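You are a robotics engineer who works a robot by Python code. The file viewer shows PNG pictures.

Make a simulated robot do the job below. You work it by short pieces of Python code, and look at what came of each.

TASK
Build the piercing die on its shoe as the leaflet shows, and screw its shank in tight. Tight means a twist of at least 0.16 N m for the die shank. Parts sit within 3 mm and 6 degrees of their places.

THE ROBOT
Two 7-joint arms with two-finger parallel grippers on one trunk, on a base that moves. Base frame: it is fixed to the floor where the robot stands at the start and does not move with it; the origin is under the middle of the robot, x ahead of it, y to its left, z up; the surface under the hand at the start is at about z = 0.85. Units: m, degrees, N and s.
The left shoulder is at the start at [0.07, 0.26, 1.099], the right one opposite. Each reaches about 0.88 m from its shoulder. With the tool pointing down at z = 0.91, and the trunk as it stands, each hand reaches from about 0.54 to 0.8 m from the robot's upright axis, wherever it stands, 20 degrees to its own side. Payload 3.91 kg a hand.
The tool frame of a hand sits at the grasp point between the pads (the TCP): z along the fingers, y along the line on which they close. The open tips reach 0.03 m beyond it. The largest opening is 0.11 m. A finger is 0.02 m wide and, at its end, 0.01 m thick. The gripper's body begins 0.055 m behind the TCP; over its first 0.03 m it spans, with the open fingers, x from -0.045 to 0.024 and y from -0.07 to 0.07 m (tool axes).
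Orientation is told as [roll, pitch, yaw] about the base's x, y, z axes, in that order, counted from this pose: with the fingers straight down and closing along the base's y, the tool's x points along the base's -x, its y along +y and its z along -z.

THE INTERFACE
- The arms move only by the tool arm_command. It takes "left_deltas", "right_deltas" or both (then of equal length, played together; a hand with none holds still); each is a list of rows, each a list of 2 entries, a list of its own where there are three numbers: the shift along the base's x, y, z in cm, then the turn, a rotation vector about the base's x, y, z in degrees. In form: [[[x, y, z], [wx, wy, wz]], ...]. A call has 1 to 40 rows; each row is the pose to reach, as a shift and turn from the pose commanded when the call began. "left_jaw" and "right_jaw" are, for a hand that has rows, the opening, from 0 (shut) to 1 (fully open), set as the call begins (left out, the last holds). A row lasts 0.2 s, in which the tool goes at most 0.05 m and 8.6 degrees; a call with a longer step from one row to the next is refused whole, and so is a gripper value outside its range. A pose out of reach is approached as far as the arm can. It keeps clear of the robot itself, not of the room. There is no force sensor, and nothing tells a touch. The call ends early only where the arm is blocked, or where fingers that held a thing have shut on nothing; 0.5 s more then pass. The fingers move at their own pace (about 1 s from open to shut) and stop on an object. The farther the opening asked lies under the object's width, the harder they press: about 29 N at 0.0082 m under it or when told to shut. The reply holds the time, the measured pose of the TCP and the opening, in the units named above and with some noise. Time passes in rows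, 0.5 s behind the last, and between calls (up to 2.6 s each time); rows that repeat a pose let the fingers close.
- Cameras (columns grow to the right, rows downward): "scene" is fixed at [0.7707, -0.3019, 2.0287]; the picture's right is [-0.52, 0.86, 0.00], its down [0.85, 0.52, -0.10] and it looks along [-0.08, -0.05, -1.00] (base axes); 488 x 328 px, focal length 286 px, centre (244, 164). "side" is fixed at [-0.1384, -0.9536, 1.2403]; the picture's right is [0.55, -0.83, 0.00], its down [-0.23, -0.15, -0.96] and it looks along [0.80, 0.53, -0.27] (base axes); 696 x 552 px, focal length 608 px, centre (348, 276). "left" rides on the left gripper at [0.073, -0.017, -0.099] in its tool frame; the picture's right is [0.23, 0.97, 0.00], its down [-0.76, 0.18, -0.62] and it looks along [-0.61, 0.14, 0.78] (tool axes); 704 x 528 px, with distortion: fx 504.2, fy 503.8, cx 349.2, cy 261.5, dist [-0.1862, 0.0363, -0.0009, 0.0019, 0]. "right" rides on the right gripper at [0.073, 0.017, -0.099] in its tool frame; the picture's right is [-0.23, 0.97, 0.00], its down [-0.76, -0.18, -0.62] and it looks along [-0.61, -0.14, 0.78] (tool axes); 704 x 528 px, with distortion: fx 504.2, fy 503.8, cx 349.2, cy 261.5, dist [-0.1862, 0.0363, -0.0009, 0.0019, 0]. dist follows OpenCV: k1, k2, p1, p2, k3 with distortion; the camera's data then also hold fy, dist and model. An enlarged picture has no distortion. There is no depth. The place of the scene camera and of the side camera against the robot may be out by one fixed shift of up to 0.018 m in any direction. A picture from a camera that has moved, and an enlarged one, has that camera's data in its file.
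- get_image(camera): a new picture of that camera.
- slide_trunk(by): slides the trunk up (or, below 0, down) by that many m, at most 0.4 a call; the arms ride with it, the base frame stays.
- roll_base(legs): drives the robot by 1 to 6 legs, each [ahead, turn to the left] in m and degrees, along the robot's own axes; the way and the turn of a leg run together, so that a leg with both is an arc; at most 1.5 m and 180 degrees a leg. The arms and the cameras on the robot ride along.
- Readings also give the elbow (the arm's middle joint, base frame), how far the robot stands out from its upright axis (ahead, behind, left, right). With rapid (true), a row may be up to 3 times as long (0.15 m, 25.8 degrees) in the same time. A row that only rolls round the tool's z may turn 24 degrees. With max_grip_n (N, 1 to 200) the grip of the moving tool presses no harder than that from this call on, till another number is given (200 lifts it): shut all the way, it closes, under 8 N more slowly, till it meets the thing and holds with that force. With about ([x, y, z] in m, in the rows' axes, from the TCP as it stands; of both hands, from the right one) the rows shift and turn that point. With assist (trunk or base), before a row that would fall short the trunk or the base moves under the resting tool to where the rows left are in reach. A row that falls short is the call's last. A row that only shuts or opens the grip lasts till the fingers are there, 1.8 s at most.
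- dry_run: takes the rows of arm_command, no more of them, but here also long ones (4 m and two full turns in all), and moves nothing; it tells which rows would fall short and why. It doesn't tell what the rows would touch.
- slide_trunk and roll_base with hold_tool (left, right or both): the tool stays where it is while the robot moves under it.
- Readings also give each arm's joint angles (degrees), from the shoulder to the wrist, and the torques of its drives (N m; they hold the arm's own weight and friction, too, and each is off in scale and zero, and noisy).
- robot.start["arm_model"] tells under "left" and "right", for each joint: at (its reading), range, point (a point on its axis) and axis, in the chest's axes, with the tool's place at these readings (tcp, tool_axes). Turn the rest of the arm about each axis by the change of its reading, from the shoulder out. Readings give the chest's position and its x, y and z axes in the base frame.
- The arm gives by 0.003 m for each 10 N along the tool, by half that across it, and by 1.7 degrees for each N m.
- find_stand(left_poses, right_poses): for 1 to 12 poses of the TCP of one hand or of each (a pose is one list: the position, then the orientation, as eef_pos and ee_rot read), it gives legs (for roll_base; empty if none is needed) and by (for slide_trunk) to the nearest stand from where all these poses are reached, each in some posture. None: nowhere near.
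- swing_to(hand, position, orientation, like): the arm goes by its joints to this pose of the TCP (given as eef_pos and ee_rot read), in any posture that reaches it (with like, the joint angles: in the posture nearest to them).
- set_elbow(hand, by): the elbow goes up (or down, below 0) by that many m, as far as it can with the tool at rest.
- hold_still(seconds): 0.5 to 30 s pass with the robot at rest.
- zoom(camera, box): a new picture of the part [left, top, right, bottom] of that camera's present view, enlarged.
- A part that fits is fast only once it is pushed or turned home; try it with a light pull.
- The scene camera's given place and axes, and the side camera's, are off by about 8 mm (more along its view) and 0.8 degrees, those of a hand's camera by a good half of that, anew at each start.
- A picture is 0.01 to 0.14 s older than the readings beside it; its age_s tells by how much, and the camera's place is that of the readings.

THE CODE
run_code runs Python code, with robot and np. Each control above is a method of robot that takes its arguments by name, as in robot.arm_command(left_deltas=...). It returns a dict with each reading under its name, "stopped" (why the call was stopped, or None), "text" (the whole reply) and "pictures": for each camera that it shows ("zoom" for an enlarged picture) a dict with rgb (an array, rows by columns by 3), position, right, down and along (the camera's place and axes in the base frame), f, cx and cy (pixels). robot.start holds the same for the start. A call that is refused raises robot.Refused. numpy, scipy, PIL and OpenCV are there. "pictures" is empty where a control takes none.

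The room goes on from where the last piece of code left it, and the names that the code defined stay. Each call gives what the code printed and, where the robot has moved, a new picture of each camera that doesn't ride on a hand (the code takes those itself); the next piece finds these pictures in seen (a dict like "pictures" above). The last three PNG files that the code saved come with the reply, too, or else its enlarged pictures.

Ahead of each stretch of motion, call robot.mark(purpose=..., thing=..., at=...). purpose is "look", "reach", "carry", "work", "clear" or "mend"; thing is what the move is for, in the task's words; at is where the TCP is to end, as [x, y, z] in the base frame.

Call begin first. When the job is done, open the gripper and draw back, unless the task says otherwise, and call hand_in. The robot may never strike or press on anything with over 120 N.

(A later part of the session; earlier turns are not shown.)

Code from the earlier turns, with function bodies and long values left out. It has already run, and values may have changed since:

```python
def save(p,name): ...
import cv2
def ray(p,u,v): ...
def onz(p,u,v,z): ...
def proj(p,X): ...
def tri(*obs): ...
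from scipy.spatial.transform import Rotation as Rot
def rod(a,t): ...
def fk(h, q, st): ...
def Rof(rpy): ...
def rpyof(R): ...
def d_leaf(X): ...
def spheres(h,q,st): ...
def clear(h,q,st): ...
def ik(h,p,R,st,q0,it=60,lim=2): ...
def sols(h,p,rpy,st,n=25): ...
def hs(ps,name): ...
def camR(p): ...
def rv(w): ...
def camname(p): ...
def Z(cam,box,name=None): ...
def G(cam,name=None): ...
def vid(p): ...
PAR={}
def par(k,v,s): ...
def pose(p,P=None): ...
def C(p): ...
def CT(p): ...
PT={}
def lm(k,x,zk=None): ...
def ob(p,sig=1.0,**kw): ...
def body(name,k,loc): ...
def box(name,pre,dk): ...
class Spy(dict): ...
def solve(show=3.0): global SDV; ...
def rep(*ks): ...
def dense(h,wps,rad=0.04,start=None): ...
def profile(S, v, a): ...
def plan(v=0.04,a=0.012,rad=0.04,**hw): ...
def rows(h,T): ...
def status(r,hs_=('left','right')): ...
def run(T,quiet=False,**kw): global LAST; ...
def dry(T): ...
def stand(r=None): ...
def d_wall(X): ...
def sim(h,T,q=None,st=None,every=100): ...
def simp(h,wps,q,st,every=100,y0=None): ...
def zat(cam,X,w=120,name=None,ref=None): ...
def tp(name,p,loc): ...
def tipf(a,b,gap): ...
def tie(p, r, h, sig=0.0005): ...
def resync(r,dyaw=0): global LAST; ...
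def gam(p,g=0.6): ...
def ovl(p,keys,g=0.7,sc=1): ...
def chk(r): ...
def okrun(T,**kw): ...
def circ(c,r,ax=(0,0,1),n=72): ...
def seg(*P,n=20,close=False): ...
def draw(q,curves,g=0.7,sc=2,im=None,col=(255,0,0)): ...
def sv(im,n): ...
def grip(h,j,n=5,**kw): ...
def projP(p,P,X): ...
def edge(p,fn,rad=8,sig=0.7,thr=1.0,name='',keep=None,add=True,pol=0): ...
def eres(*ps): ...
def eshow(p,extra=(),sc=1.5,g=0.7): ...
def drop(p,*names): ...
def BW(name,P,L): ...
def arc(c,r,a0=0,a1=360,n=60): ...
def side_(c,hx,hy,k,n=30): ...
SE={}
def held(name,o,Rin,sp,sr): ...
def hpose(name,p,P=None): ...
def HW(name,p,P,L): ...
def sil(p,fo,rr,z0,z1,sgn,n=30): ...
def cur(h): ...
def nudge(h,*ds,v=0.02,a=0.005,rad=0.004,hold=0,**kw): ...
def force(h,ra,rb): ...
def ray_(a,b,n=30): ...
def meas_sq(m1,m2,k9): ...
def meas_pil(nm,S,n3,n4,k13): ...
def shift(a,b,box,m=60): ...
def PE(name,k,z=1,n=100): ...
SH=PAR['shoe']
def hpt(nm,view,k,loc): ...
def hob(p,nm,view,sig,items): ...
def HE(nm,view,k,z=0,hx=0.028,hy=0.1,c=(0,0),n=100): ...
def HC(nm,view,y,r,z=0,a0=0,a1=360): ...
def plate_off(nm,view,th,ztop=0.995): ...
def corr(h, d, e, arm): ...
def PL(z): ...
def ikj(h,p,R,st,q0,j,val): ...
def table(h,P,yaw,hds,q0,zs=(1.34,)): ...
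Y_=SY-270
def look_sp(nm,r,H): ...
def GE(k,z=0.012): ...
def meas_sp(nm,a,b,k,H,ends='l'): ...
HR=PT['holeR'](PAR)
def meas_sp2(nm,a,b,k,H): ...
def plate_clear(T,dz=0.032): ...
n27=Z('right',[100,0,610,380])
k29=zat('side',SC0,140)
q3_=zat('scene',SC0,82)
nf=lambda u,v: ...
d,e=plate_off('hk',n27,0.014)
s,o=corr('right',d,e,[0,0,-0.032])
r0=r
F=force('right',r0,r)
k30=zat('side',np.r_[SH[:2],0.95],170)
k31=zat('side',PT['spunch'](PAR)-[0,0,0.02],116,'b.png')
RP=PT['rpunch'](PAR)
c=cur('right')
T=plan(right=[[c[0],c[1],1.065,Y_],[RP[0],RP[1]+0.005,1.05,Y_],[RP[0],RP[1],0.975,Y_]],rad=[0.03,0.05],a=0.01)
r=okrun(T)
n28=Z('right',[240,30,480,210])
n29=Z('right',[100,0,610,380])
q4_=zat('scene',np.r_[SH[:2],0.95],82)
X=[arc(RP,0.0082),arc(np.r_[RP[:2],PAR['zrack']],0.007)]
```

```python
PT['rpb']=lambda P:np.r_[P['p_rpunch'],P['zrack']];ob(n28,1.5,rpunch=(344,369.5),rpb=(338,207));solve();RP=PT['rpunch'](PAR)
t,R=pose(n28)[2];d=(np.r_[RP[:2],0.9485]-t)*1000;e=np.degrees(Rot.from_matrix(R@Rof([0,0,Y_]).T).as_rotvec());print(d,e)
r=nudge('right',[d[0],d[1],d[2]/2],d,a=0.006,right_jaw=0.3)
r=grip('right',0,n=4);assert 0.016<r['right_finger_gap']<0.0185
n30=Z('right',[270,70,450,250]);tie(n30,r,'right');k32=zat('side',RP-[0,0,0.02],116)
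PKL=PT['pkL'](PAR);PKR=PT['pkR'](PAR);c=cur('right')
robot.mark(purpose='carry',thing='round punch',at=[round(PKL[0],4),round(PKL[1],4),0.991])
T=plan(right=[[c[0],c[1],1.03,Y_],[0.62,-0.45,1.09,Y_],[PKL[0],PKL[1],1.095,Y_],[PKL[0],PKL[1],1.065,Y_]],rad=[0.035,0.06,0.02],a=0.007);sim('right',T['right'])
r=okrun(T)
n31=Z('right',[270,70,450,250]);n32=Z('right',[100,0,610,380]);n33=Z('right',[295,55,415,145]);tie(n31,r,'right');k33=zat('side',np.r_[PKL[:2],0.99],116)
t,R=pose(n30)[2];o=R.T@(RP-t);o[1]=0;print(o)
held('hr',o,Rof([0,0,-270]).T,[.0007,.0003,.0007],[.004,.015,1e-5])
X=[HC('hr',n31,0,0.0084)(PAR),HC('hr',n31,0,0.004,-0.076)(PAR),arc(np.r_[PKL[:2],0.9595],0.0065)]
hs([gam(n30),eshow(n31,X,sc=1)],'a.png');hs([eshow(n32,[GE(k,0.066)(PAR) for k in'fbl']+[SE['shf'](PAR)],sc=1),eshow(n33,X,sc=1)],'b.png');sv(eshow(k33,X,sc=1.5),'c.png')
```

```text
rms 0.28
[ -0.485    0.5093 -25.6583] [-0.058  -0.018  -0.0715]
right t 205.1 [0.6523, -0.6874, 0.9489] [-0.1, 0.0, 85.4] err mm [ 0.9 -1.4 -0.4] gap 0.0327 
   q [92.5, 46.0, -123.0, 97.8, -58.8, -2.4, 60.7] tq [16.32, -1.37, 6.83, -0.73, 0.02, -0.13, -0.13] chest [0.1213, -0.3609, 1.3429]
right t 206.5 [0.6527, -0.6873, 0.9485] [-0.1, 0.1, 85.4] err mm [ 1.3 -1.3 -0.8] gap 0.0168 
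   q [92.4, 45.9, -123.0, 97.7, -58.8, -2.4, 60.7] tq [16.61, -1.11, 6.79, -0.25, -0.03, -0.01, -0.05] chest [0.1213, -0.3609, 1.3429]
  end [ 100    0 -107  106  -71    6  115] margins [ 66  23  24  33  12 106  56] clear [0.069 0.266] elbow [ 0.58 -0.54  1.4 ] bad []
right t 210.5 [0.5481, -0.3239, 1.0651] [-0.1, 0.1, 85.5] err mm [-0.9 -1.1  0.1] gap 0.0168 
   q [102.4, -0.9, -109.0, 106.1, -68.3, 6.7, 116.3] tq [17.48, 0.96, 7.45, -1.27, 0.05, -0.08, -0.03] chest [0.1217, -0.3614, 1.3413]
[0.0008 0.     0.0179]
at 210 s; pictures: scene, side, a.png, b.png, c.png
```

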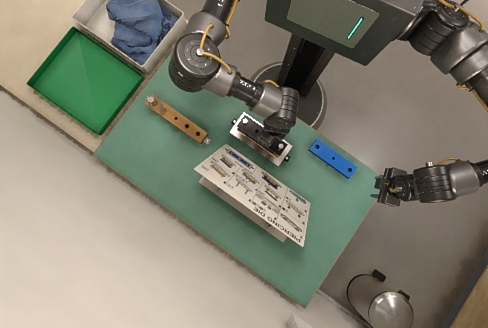

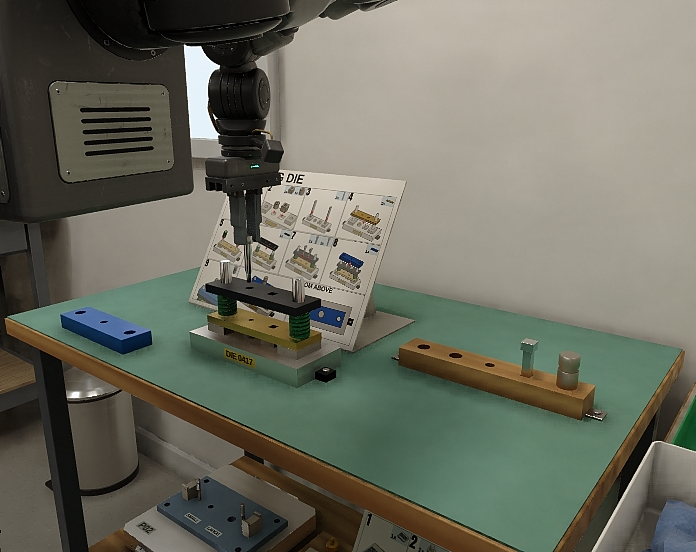

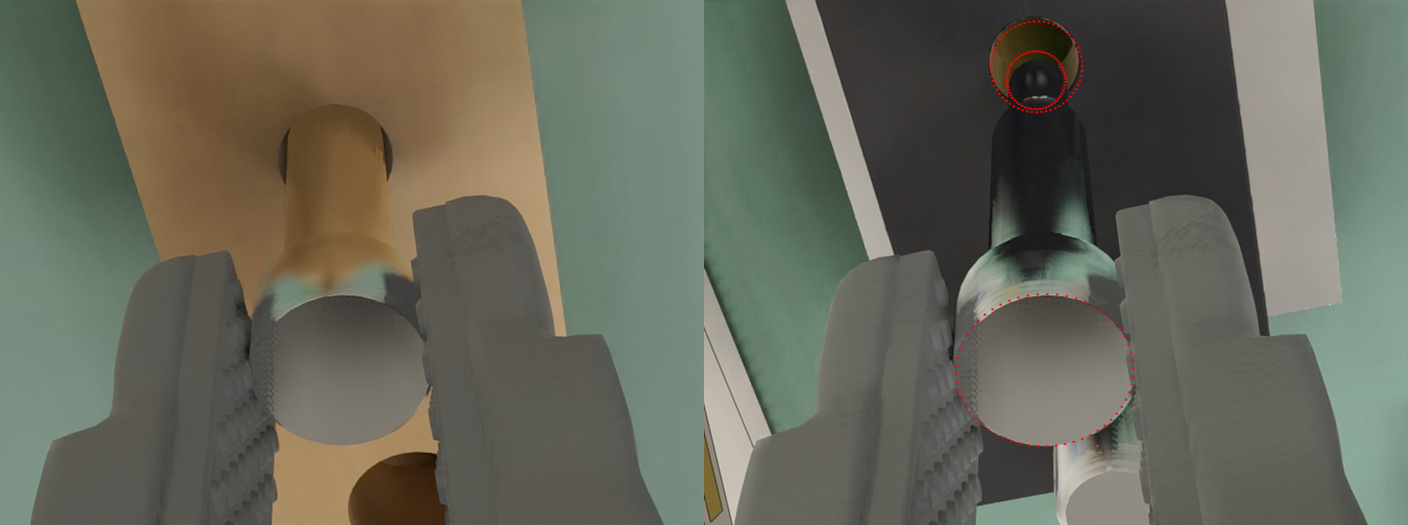

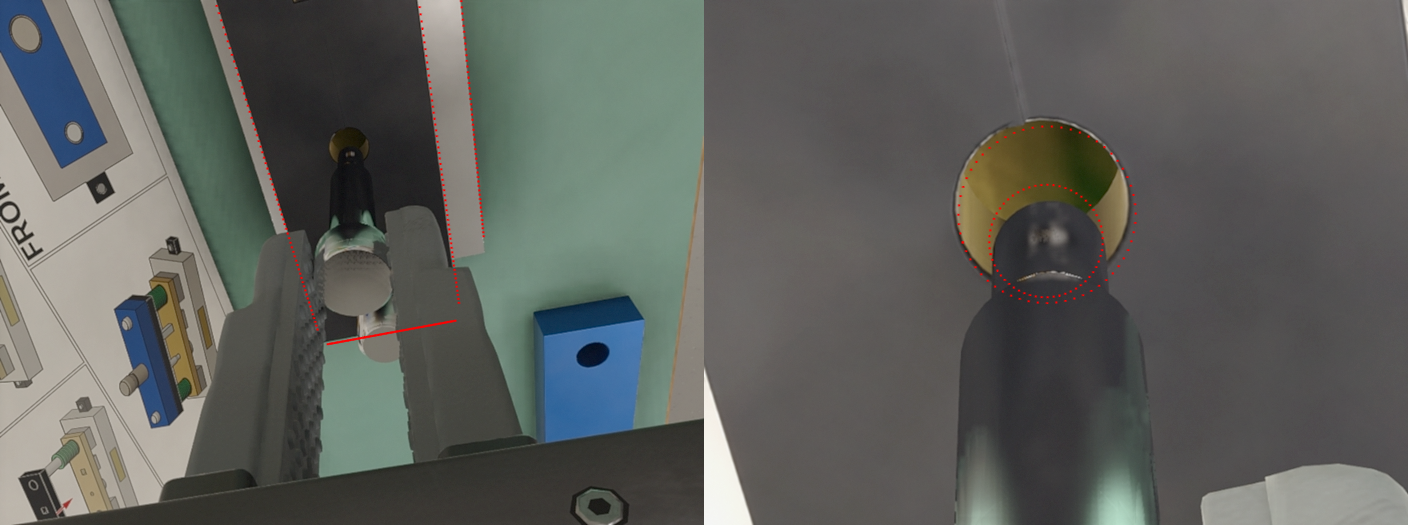

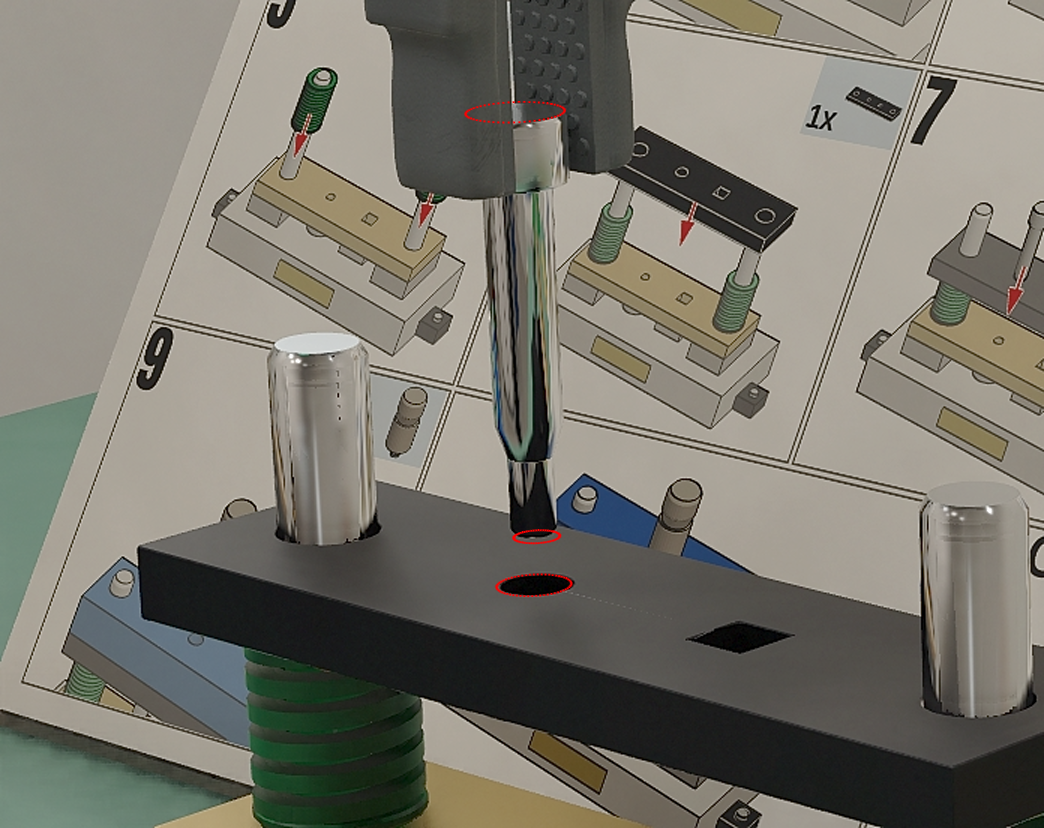

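```python
par('bk2',np.zeros(3),np.array([.0003,.0003,.003]));par('zbk',0.066,0.0003)
def KW(P,L):
    e=P['bk2'];L=np.atleast_2d(np.array(L,float));L=L@rod([0,0,1],e[2]).T+[e[0],e[1],P['hb'][0]+P['zbk'][0]];return BW('shoe',P,L)
PT['kL']=lambda P:KW(P,(0,0.025,0))[0];PT['kR']=lambda P:KW(P,(0,-0.025,0))[0]
def KE(k,z=-0.0004,hx=0.028,hy=0.1):return lambda P:KW(P,side_((0,0,z),hx,hy,k,100))
par('lpun',[0.0745,0.062],0.001)
ob(n33,1.5,kL=(338,206));ob(k33,0.7,kL=(535/1.5,584/1.5),kR=(741.5/1.5,637/1.5))
hob(k33,'hr',n31,0.7,[(lambda P:(0,0,-P['lpun'][0]),(534/1.5,528/1.5)),(lambda P:(0,0,-P['lpun'][1]),(530.5/1.5,457/1.5))])
hob(n33,'hr',n31,2,[(lambda P:(0,0,-P['lpun'][0]),(344,258))]);hob(n31,'hr',n31,2,[((0,0,0),(340,371))])
edge(n32,SE['shf'],4,name='shf',keep=lambda u,v:v<240);edge(n32,SE['shb'],4,name='shb',keep=lambda u,v:v<220)
solve()
for k in'fb':edge(n32,KE(k),3,name='k'+k,keep=lambda u,v:v<195)
for k in'frl':edge(q4_,KE(k),2,name='k'+k,sig=1)
solve();eres(n32,q4_);rep('hr','bk2','zbk','lpun',vid(n31))
def pun_off(nm,view,k,L=0.075):
    t,R=hpose(nm,view);d=(t-L*R[:,2]-PT[k](PAR))*1000;e=np.degrees(Rot.from_matrix(R@rod([0,0,1],-PAR['shoe'][2]-PAR['bk2'][2])).as_rotvec());print('tip-hole',d,'rot',e);return d,e
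d,e=pun_off('hr',n31,'kL')
```

```text
rms 0.29
rms 0.28
[('shf', 47, 0.1), ('shb', 42, 0.3), ('kf', 32, 0.5), ('kb', 31, 0.7), ('kf', 100, 0.4), ('kr', 100, 0.2), ('kl', 100, 0.4)]
hr [ -0.1  -0.1   0.5   0.7 -11.5   0. ] +- [0.3 0.2 0.5 2.3 4.5 0. ]
bk2 [ 0.2 -0.5  1. ] +- [0.1 0.2 2.3]
zbk [66.2] +- [0.2]
lpun [75.2 62.3] +- [0.5 0.5]
v_0.5260_-0.3945_1.1614 [-0.2 -0.2  1.2  0.4 -0.2 -0.2] +- [0.2 0.2 0.3 0.8 0.7 0.8]
tip-hole [-0.2803 -0.1378 10.769 ] rot [ 0.5529 -0.1207 -0.1619]
at 210 s; pictures: none, as the robot has not moved
```

```python
r0=r
r=nudge('right',[0.1,0.5,-6],[0.1,0.5,-d[2]-25],v=0.008,a=0.003);F=force('right',r0,r);print(F)
if F[2]<4:
    r=nudge('right',[0,0,-26],v=0.008,a=0.004);F=force('right',r0,r);print(F)
k34=zat('side',np.r_[PKL[:2],0.95],116);n34=Z('right',[270,70,450,250]);print(shift(n31,n34,(240,280,440,460),20))
hs([gam(k34),cv2.resize(gam(k34)[370:508,270:444],None,fx=4,fy=4,interpolation=cv2.INTER_CUBIC)],'a.png')
```

```text
right t 212.1 [0.549, -0.3227, 1.0291] [-0.1, 0.2, 85.5] err mm [-0.1 -0.4 -0.1] gap 0.0168 
   q [99.0, -2.0, -112.2, 104.0, -66.2, 3.4, 115.1] tq [17.58, -0.65, 7.79, -1.82, 0.45, -0.03, 0.02] chest [0.1216, -0.3615, 1.3409]
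[ 0.4 -1.6  0.4]
right t 213.6 [0.5487, -0.3232, 1.003] [-0.1, 0.2, 85.5] err mm [-0.4 -0.9 -0.2] gap 0.0168 
   q [95.9, -2.6, -114.0, 102.2, -65.3, 0.8, 113.8] tq [16.9, -0.56, 8.14, -0.24, 0.68, 0.14, -0.15] chest [0.1217, -0.3619, 1.3409]
[ 2.4 -1.7  0.1]
(array([0.13, 0.41]), 0.51)
at 214 s; pictures: scene, side, a.png
```

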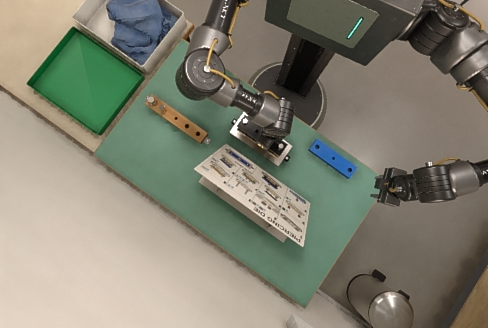

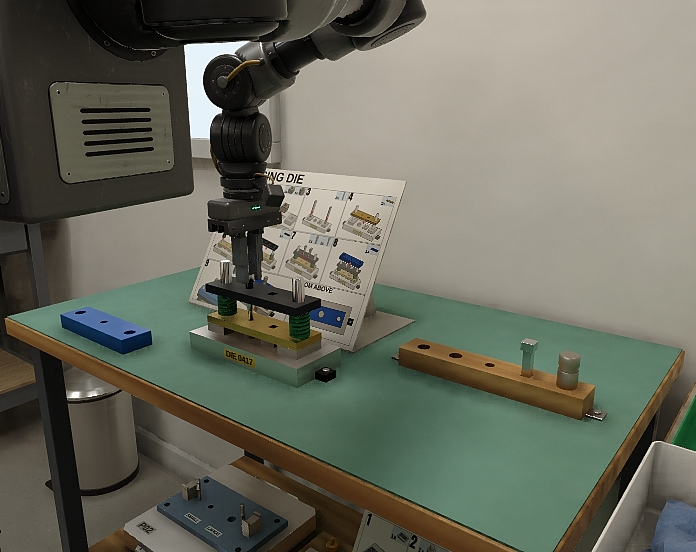

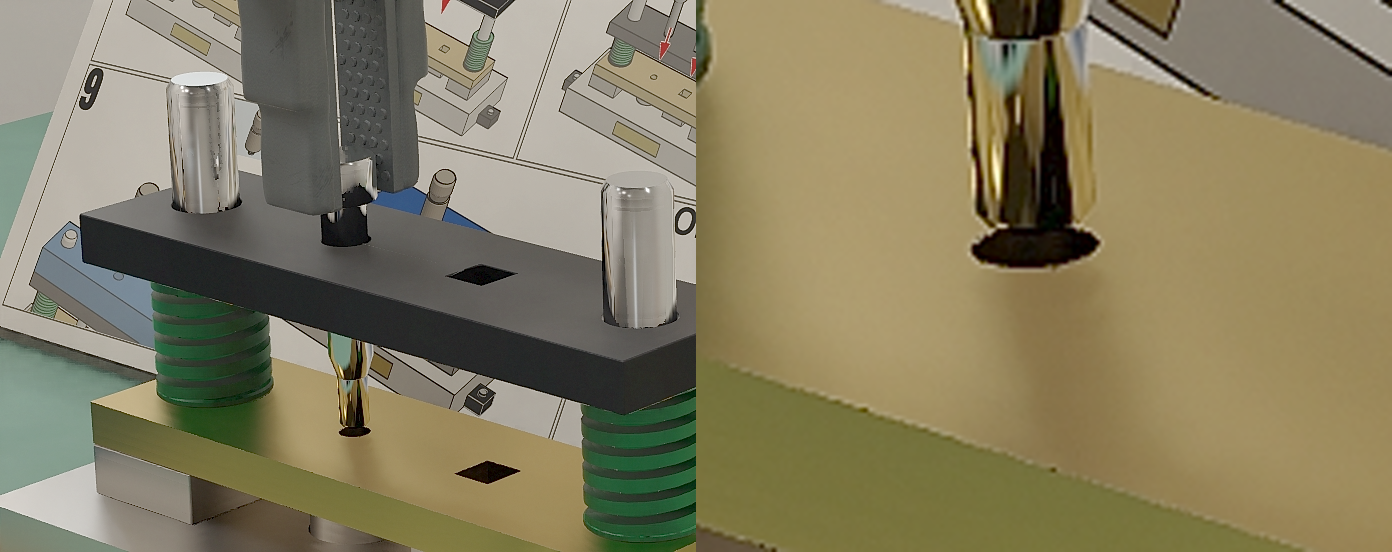

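```python
r=nudge('right',[0,0,-14],v=0.004,a=0.002);F=force('right',r0,r);print(F)
k35=zat('side',np.r_[PKL[:2],0.95],116);sv(eshow(k35,[KW(PAR,arc((0,0.025,0.012),0.0084))],sc=1.5,g=0.5),'a.png')
```

```text
right t 214.8 [0.5501, -0.3231, 0.9907] [-0.1, 0.1, 85.6] err mm [ 1.  -0.8  1.5] gap 0.0168 
   q [94.5, -2.8, -114.7, 101.1, -64.8, -0.2, 112.9] tq [15.4, -1.23, 6.73, -0.53, 0.79, -0.05, -0.17] chest [0.1215, -0.3635, 1.3411]
[ 1.5 -2.5  6. ]
at 215 s; pictures: scene, side, a.png
```

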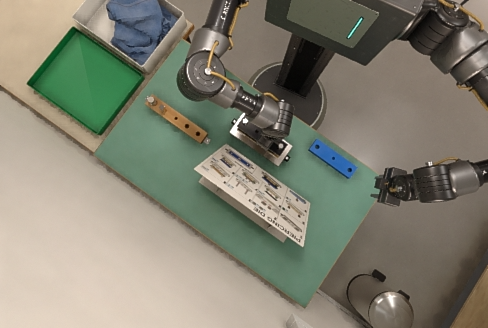

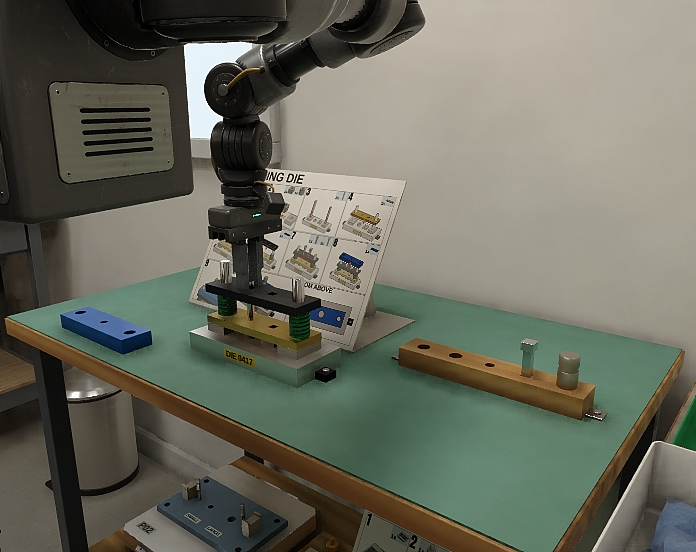

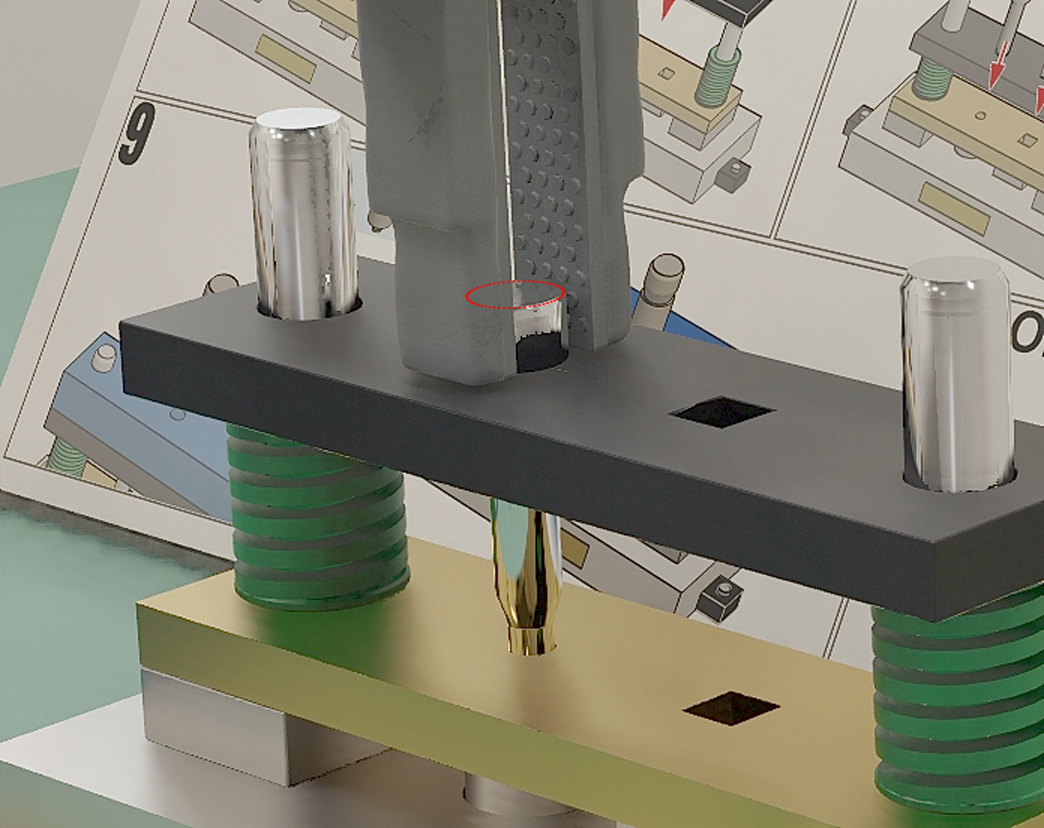

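```python
SPn=PT['spunch'](PAR)
robot.mark(purpose='clear',thing='round punch',at=[0.549,-0.323,1.05])
r=grip('right',0.35,n=1,quiet=True);print(r['right_finger_gap'])
robot.mark(purpose='reach',thing='square punch',at=[round(SPn[0],4),round(SPn[1],4),0.948])
c=cur('right');T=plan(right=[[c[0],c[1],1.06,Y_],[SPn[0],SPn[1]+0.005,1.05,Y_],[SPn[0],SPn[1],0.972,Y_]],rad=[0.035,0.05],a=0.01);sim('right',T['right'])
r=okrun(T)
n35=Z('right',[240,30,480,210]);tie(n35,r,'right');q5_=zat('scene',np.r_[SH[:2],0.95],82)
Rz=rod([0,0,1],SH[2]);X=[SPn+side_((0,0,z),w,w,k)@Rz.T for k in'fbrl' for z,w in((0,0.0087),(-0.0503,0.007))]
sv(eshow(n35,X,sc=1.5),'a.png')
```

```text
0.0388
  end [  99   52 -128   98  -58    1   55] margins [ 62  20  19  26  16 109  57] clear [0.088 0.266] elbow [ 0.5  -0.87  1.36] bad []
right t 219.7 [0.6479, -0.7434, 0.9715] [-0.1, -0.1, 85.7] err mm [ 0.5 -1.9 -0.5] gap 0.0388 
   q [96.8, 53.0, -124.9, 98.0, -60.2, 0.0, 53.7] tq [15.87, -1.88, 7.56, -0.06, 0.02, -0.12, 0.04] chest [0.1221, -0.3623, 1.343]
at 220 s; pictures: scene, side, a.png
```

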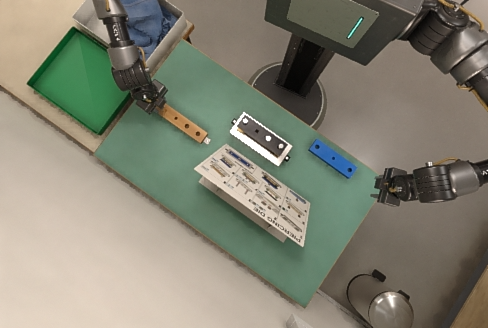

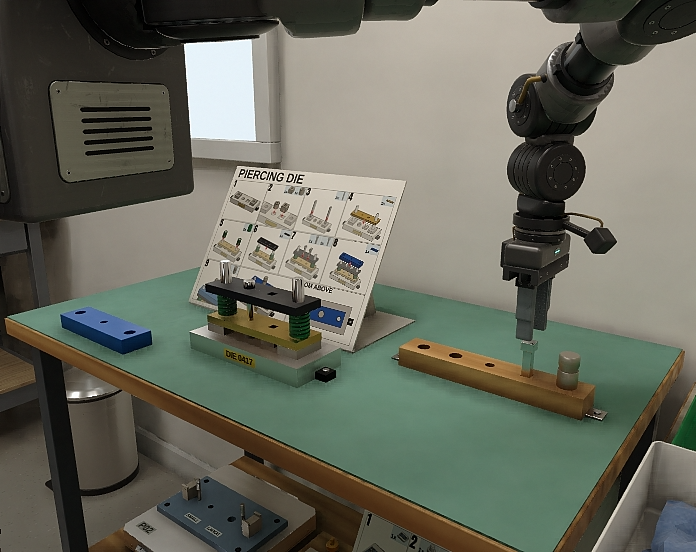

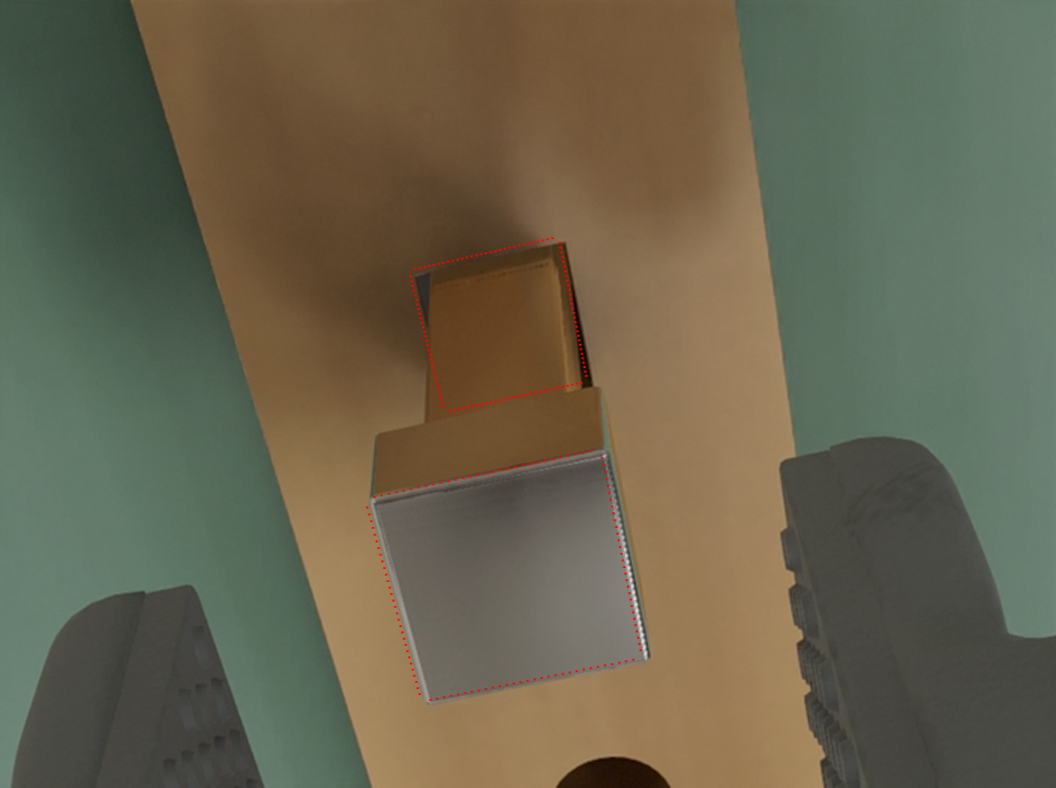

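```python
cen=np.mean([onz(C(n35),u/1.5,v/1.5,SPn[2]) for u,v in((372,499),(608,452),(649,658),(427,702))],0)
t,R=pose(n35)[2];d=(np.r_[cen[:2],0.9488]-t)*1000;print(d)
r=nudge('right',[d[0],d[1],d[2]/2],d,a=0.006)
r=grip('right',0,n=5);assert 0.016<r['right_finger_gap']<0.0185
n36=Z('right',[270,70,450,250]);tie(n36,r,'right');c=cur('right');KR=PT['kR'](PAR)
robot.mark(purpose='carry',thing='square punch',at=[round(KR[0],4),round(KR[1],4),0.991])
T=plan(right=[[c[0],c[1],1.03,Y_],[0.625,-0.46,1.10,Y_],[KR[0],KR[1],1.105,Y_],[KR[0]+0.0005,KR[1]+0.0005,1.062,Y_]],rad=[0.035,0.06,0.02],a=0.007);sim('right',T['right'])
print(min(np.hypot(max(0,np.linalg.norm(t_[:2]-HR[:2])-0.018),max(0,t_[2]-0.096-0.995)) for t_ in T['right']))
r=okrun(T)
n37=Z('right',[270,70,450,250]);n38=Z('right',[100,0,610,380]);n39=Z('right',[295,55,415,145]);tie(n37,r,'right');k36=zat('side',np.r_[PKR[:2],0.985],116)
t,R=pose(n36)[2];o=R.T@(cen-t);o[1]=0;print(o)
held('hq',o,Rof([0,0,-270]).T,[.0007,.0003,.0007],[.003,.015,0.003])
X=[HE('hq',n37,k,z,w,w,n=12)(PAR) for k in'fbrl' for z,w in((0,0.0087),(-0.074,0.006))]+[KW(PAR,side_((0,-0.025,0),0.0065,0.0065,k,12)) for k in'fbrl']
hs([gam(n36),eshow(n37,X,sc=1)],'a.png');hs([eshow(n38,[KE(k)(PAR) for k in'fbl']+[SE['shf'](PAR)],sc=1),eshow(n39,X,sc=1)],'b.png');sv(eshow(k36,X,sc=2),'c.png')
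```

```text
[ -0.1581   0.8623 -21.3979]
right t 220.9 [0.6471, -0.7412, 0.9499] [-0.2, -0.1, 85.6] err mm [-0.1 -0.6 -0.7] gap 0.0388 
   q [92.4, 52.8, -122.0, 96.1, -59.8, -1.7, 52.4] tq [15.13, -1.31, 7.11, 0.01, 0.0, -0.11, -0.08] chest [0.1233, -0.362, 1.341]
right t 222.4 [0.6471, -0.7412, 0.9497] [-0.1, -0.1, 85.6] err mm [-0.1 -0.6 -0.9] gap 0.0174 
   q [92.4, 52.8, -122.0, 96.0, -59.8, -1.7, 52.4] tq [15.64, -1.85, 6.89, -0.89, -0.02, -0.08, -0.04] chest [0.1233, -0.362, 1.341]
  end [ 100    7 -106  114  -73    3  116] margins [ 65  30  25  28  10 106  55] clear [0.075 0.266] elbow [ 0.59 -0.59  1.4 ] bad []
0.02670978749260274
right t 226.5 [0.5455, -0.3726, 1.0613] [-0.1, -0.1, 85.6] err mm [-0.3  0.  -0.7] gap 0.0174 
   q [103.5, 5.6, -111.5, 114.5, -66.4, 4.1, 117.2] tq [17.91, 0.18, 6.87, -1.0, -0.05, -0.04, -0.04] chest [0.1224, -0.3608, 1.3412]
[0.0001 0.     0.0195]
at 226 s; pictures: scene, side, a.png, b.png, c.png
```

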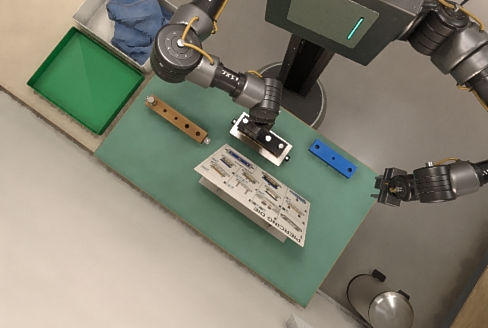

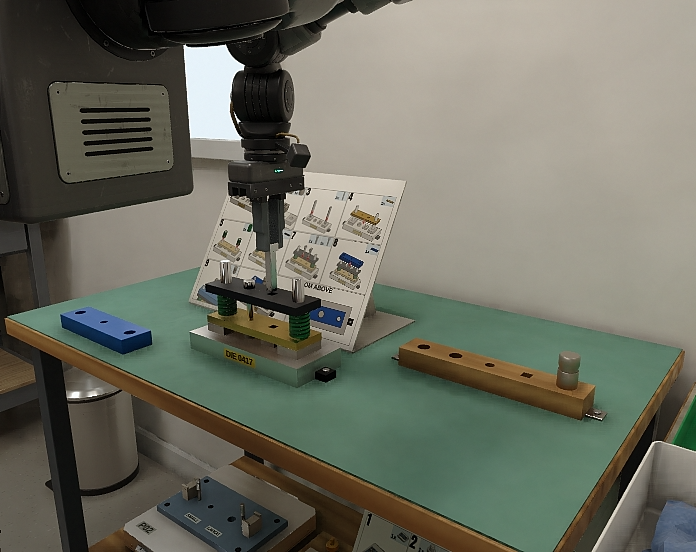

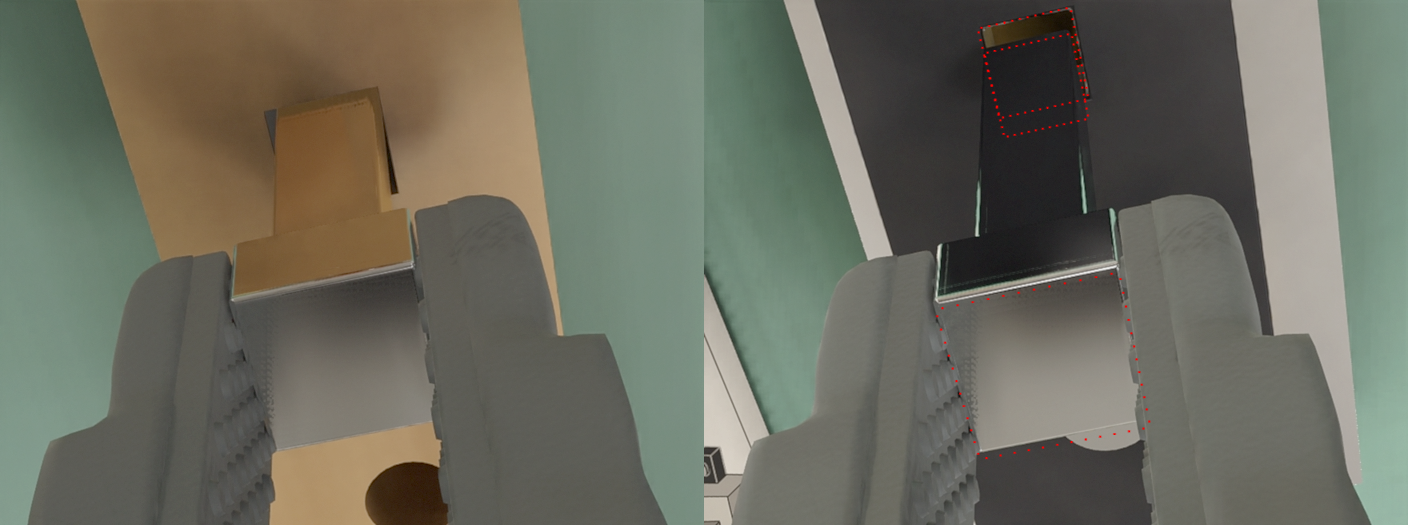

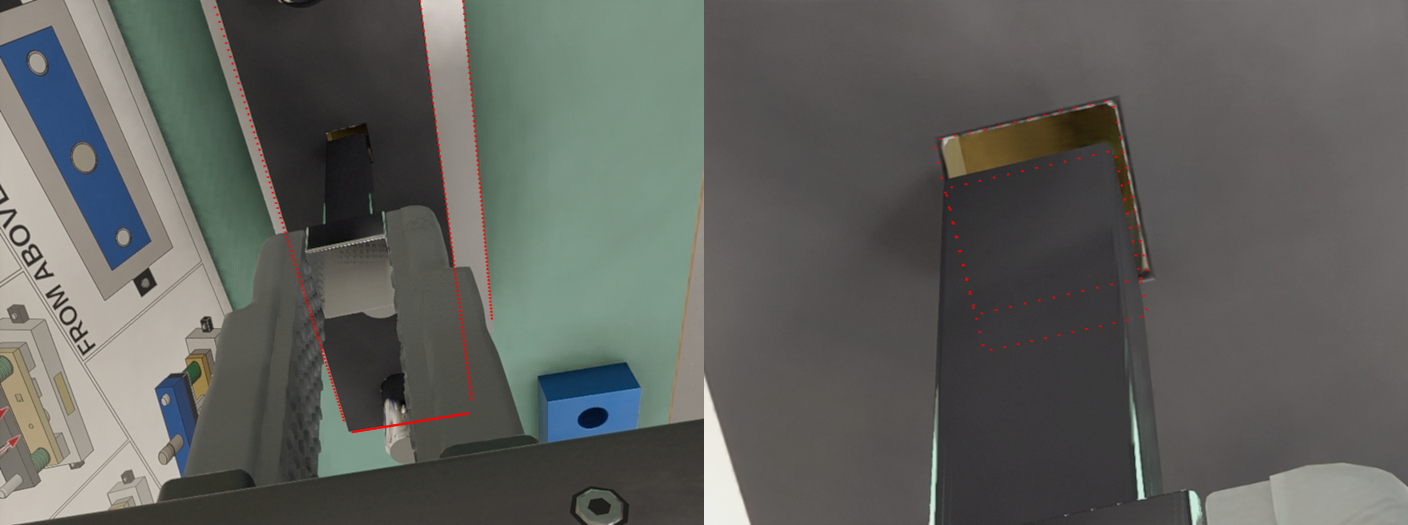

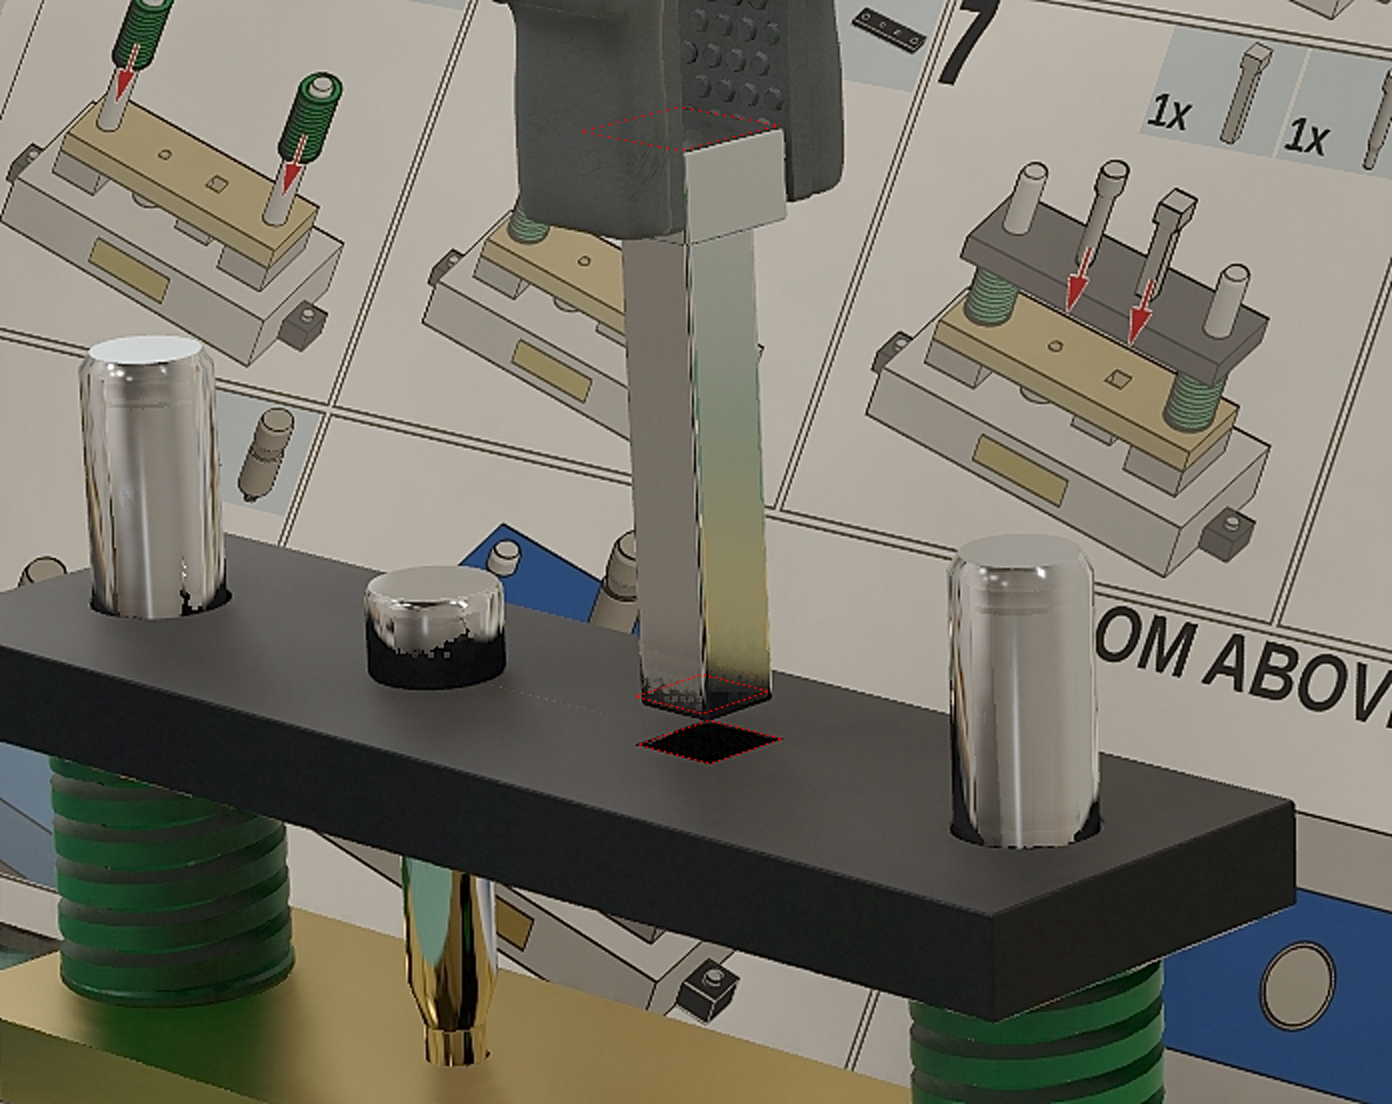

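```python
par('lq',0.0748,0.001)
for nm_,(a,b),uv in(('a',(1,-1),(231,136)),('b',(-1,-1),(416,95)),('c',(-1,1),(451,280))):
    PT['kq'+nm_]=lambda P,a=a,b=b:KW(P,(a*0.0068,-0.025+b*0.0068,0))[0];ob(n39,1.5,**{'kq'+nm_:uv})
ob(k36,0.5,kR=(709.5/2,742/2))
hob(k36,'hq',n37,0.7,[(lambda P:(-0.0058,-0.0058,-P['lq'][0]-0.0003),(707/2,720/2))])
edge(n38,SE['shf'],4,name='shf',keep=lambda u,v:v<300);edge(n38,SE['shb'],4,name='shb',keep=lambda u,v:v<220)
edge(n37,HE('hq',n37,'l',-0.0001,0.0088,0.0088,n=30),8,name='top')
edge(n39,lambda P:HW('hq',n37,P,side_((0,0,-P['lq'][0]),0.0057,0.006,'r',30)),9,name='end')
edge(k36,lambda P:HW('hq',n37,P,ray_((0.0058,-0.0058,-0.015),(0.0058,-0.0058,-0.072),50)),3,name='v1');edge(k36,lambda P:HW('hq',n37,P,ray_((-0.0058,0.0058,-0.015),(-0.0058,0.0058,-0.072),50)),3,name='v2')
hob(n39,'hq',n37,2,[(lambda P:(0.0059,-0.0059,-P['lq'][0]),(241,178))]);hob(n37,'hq',n37,2,[((0.0089,-0.0089,-0.0002),(231,298)),((-0.0089,-0.0089,-0.0002),(413,262))])
solve();eres(n37,n38,n39,k36);rep('hq','bk2','lq',vid(n37));d,e=pun_off('hq',n37,'kR')
hs([eshow(n39,sc=1),eshow(k36,sc=2)[240:765,500:900]],'a.png')
```

```text
rms 0.28
[('shf', 63, 0.2), ('shb', 42, 0.3), ('top', 29, 0.4), ('end', 30, 0.3), ('v1', 49, 0.4), ('v2', 49, 0.6)]
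hq [ 0.2  0.   0.9  0.9 -0.7 -0.4] +- [0.2 0.1 0.4 1.9 3.1 2.7]
bk2 [ 0.1 -0.5 -1.2] +- [0.1 0.1 2. ]
lq [74.5] +- [0.4]
v_0.5224_-0.4436_1.1580 [ 0.1 -0.4  0.9  0.5  0.  -0.6] +- [0.2 0.2 0.3 0.8 0.7 0.8]
tip-hole [0.1479 0.3394 5.2078] rot [ 0.042  -0.1494  0.1314]
at 226 s; pictures: a.png
```

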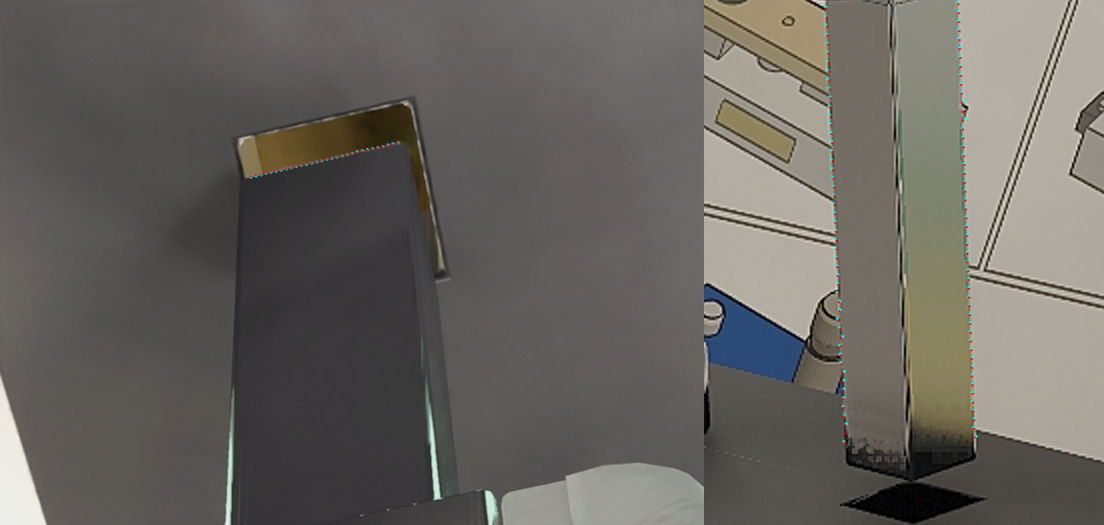

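```python
r0=r
r=nudge('right',[-d[0],-d[1],-2.5],[-d[0],-d[1],-d[2]-4.5],v=0.003,a=0.002,rad=0.001);F=force('right',r0,r);print(F)
if F[2]<4:
    r=nudge('right',[0,0,-46.5],v=0.009,a=0.004);F=force('right',r0,r);print(F)
k37=zat('side',np.r_[PKR[:2],0.95],116);n40=Z('right',[270,70,450,250]);print(shift(n37,n40,(220,250,440,320),20))
hs([gam(k37),cv2.resize(gam(k37)[370:508,270:444],None,fx=4,fy=4,interpolation=cv2.INTER_CUBIC)],'a.png')
```

```text
right t 228.1 [0.5455, -0.3736, 1.052] [0.2, 0.0, 85.6] err mm [-0.2 -0.6 -0.3] gap 0.0174 
   q [102.3, 5.6, -112.1, 113.9, -66.0, 3.1, 116.5] tq [17.13, 0.52, 6.96, -1.44, -0.27, -0.33, -0.08] chest [0.1219, -0.3611, 1.3412]
[-1.4 -0.1  1.4]
right t 230.0 [0.5453, -0.3733, 1.0045] [-0.2, 0.0, 85.6] err mm [-0.4 -0.3 -1.3] gap 0.0174 
   q [96.7, 4.5, -115.1, 111.0, -64.8, -2.4, 114.4] tq [17.83, -0.18, 7.39, -0.01, 0.08, 0.08, -0.04] chest [0.1224, -0.3612, 1.3412]
[ 1.5 -0.1 -1.5]
(array([-0.03,  0.2 ]), 0.89)
at 230 s; pictures: scene, side, a.png
```

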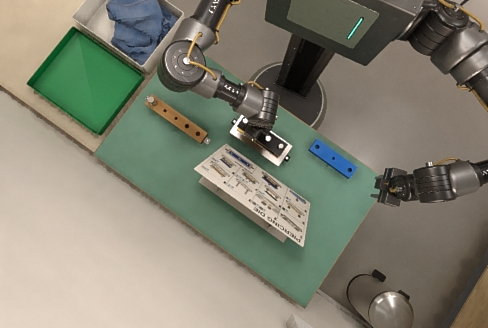

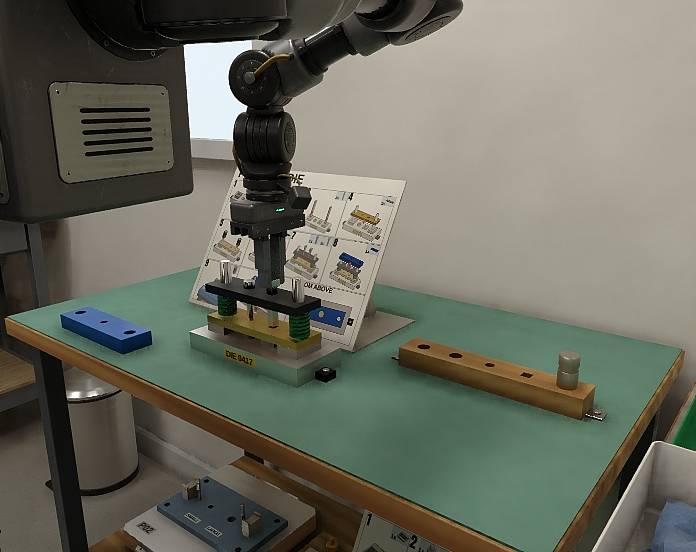

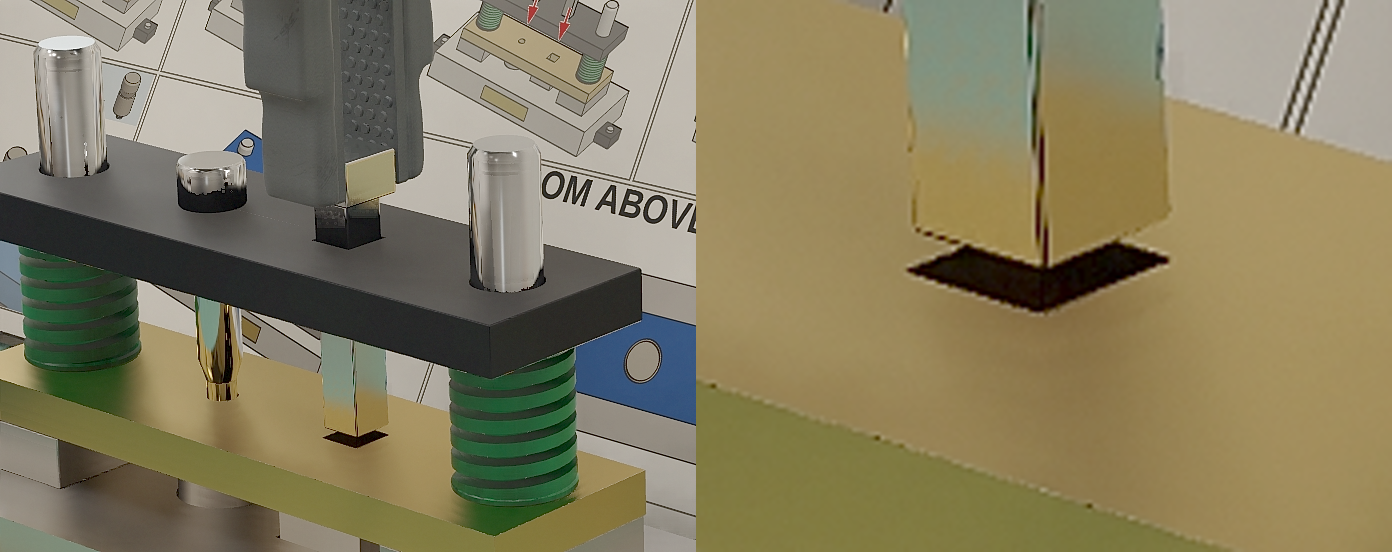

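```python
r0=r
r=nudge('right',[0,0.45,-1.2],[0,0.45,-6],v=0.002,a=0.002,rad=0.0005);F=force('right',r0,r);print(F)
if F[2]<4:
    r=nudge('right',[0,0,-7.5],v=0.004,a=0.003);F=force('right',r0,r);print(F)
k38=zat('side',np.r_[PKR[:2],0.95],116);sv(eshow(k38,[KW(PAR,side_((0,-0.025,0.012),0.0088,0.0088,k,12)) for k in'fbrl'],sc=1.5,g=0.5),'a.png')
```

```text
right t 231.0 [0.5455, -0.3733, 0.9993] [-0.1, 0.0, 85.6] err mm [-0.2 -0.8 -0.5] gap 0.0174 
   q [96.0, 4.5, -115.4, 110.3, -64.6, -2.8, 113.9] tq [17.68, -0.03, 7.24, -0.71, -0.01, -0.01, -0.16] chest [0.1222, -0.3611, 1.3412]
[-1. -0.  1.]
right t 231.8 [0.5462, -0.3728, 0.9927] [-0.1, 0.0, 85.6] err mm [ 0.5 -0.3  0.4] gap 0.0174 
   q [95.7, 4.0, -116.7, 109.7, -63.4, -3.2, 113.5] tq [16.45, -0.78, 6.63, -0.84, -0.06, -0.16, -0.1] chest [0.1226, -0.3614, 1.3431]
[-1.4 -0.3  4.6]
at 232 s; pictures: scene, side, a.png
```

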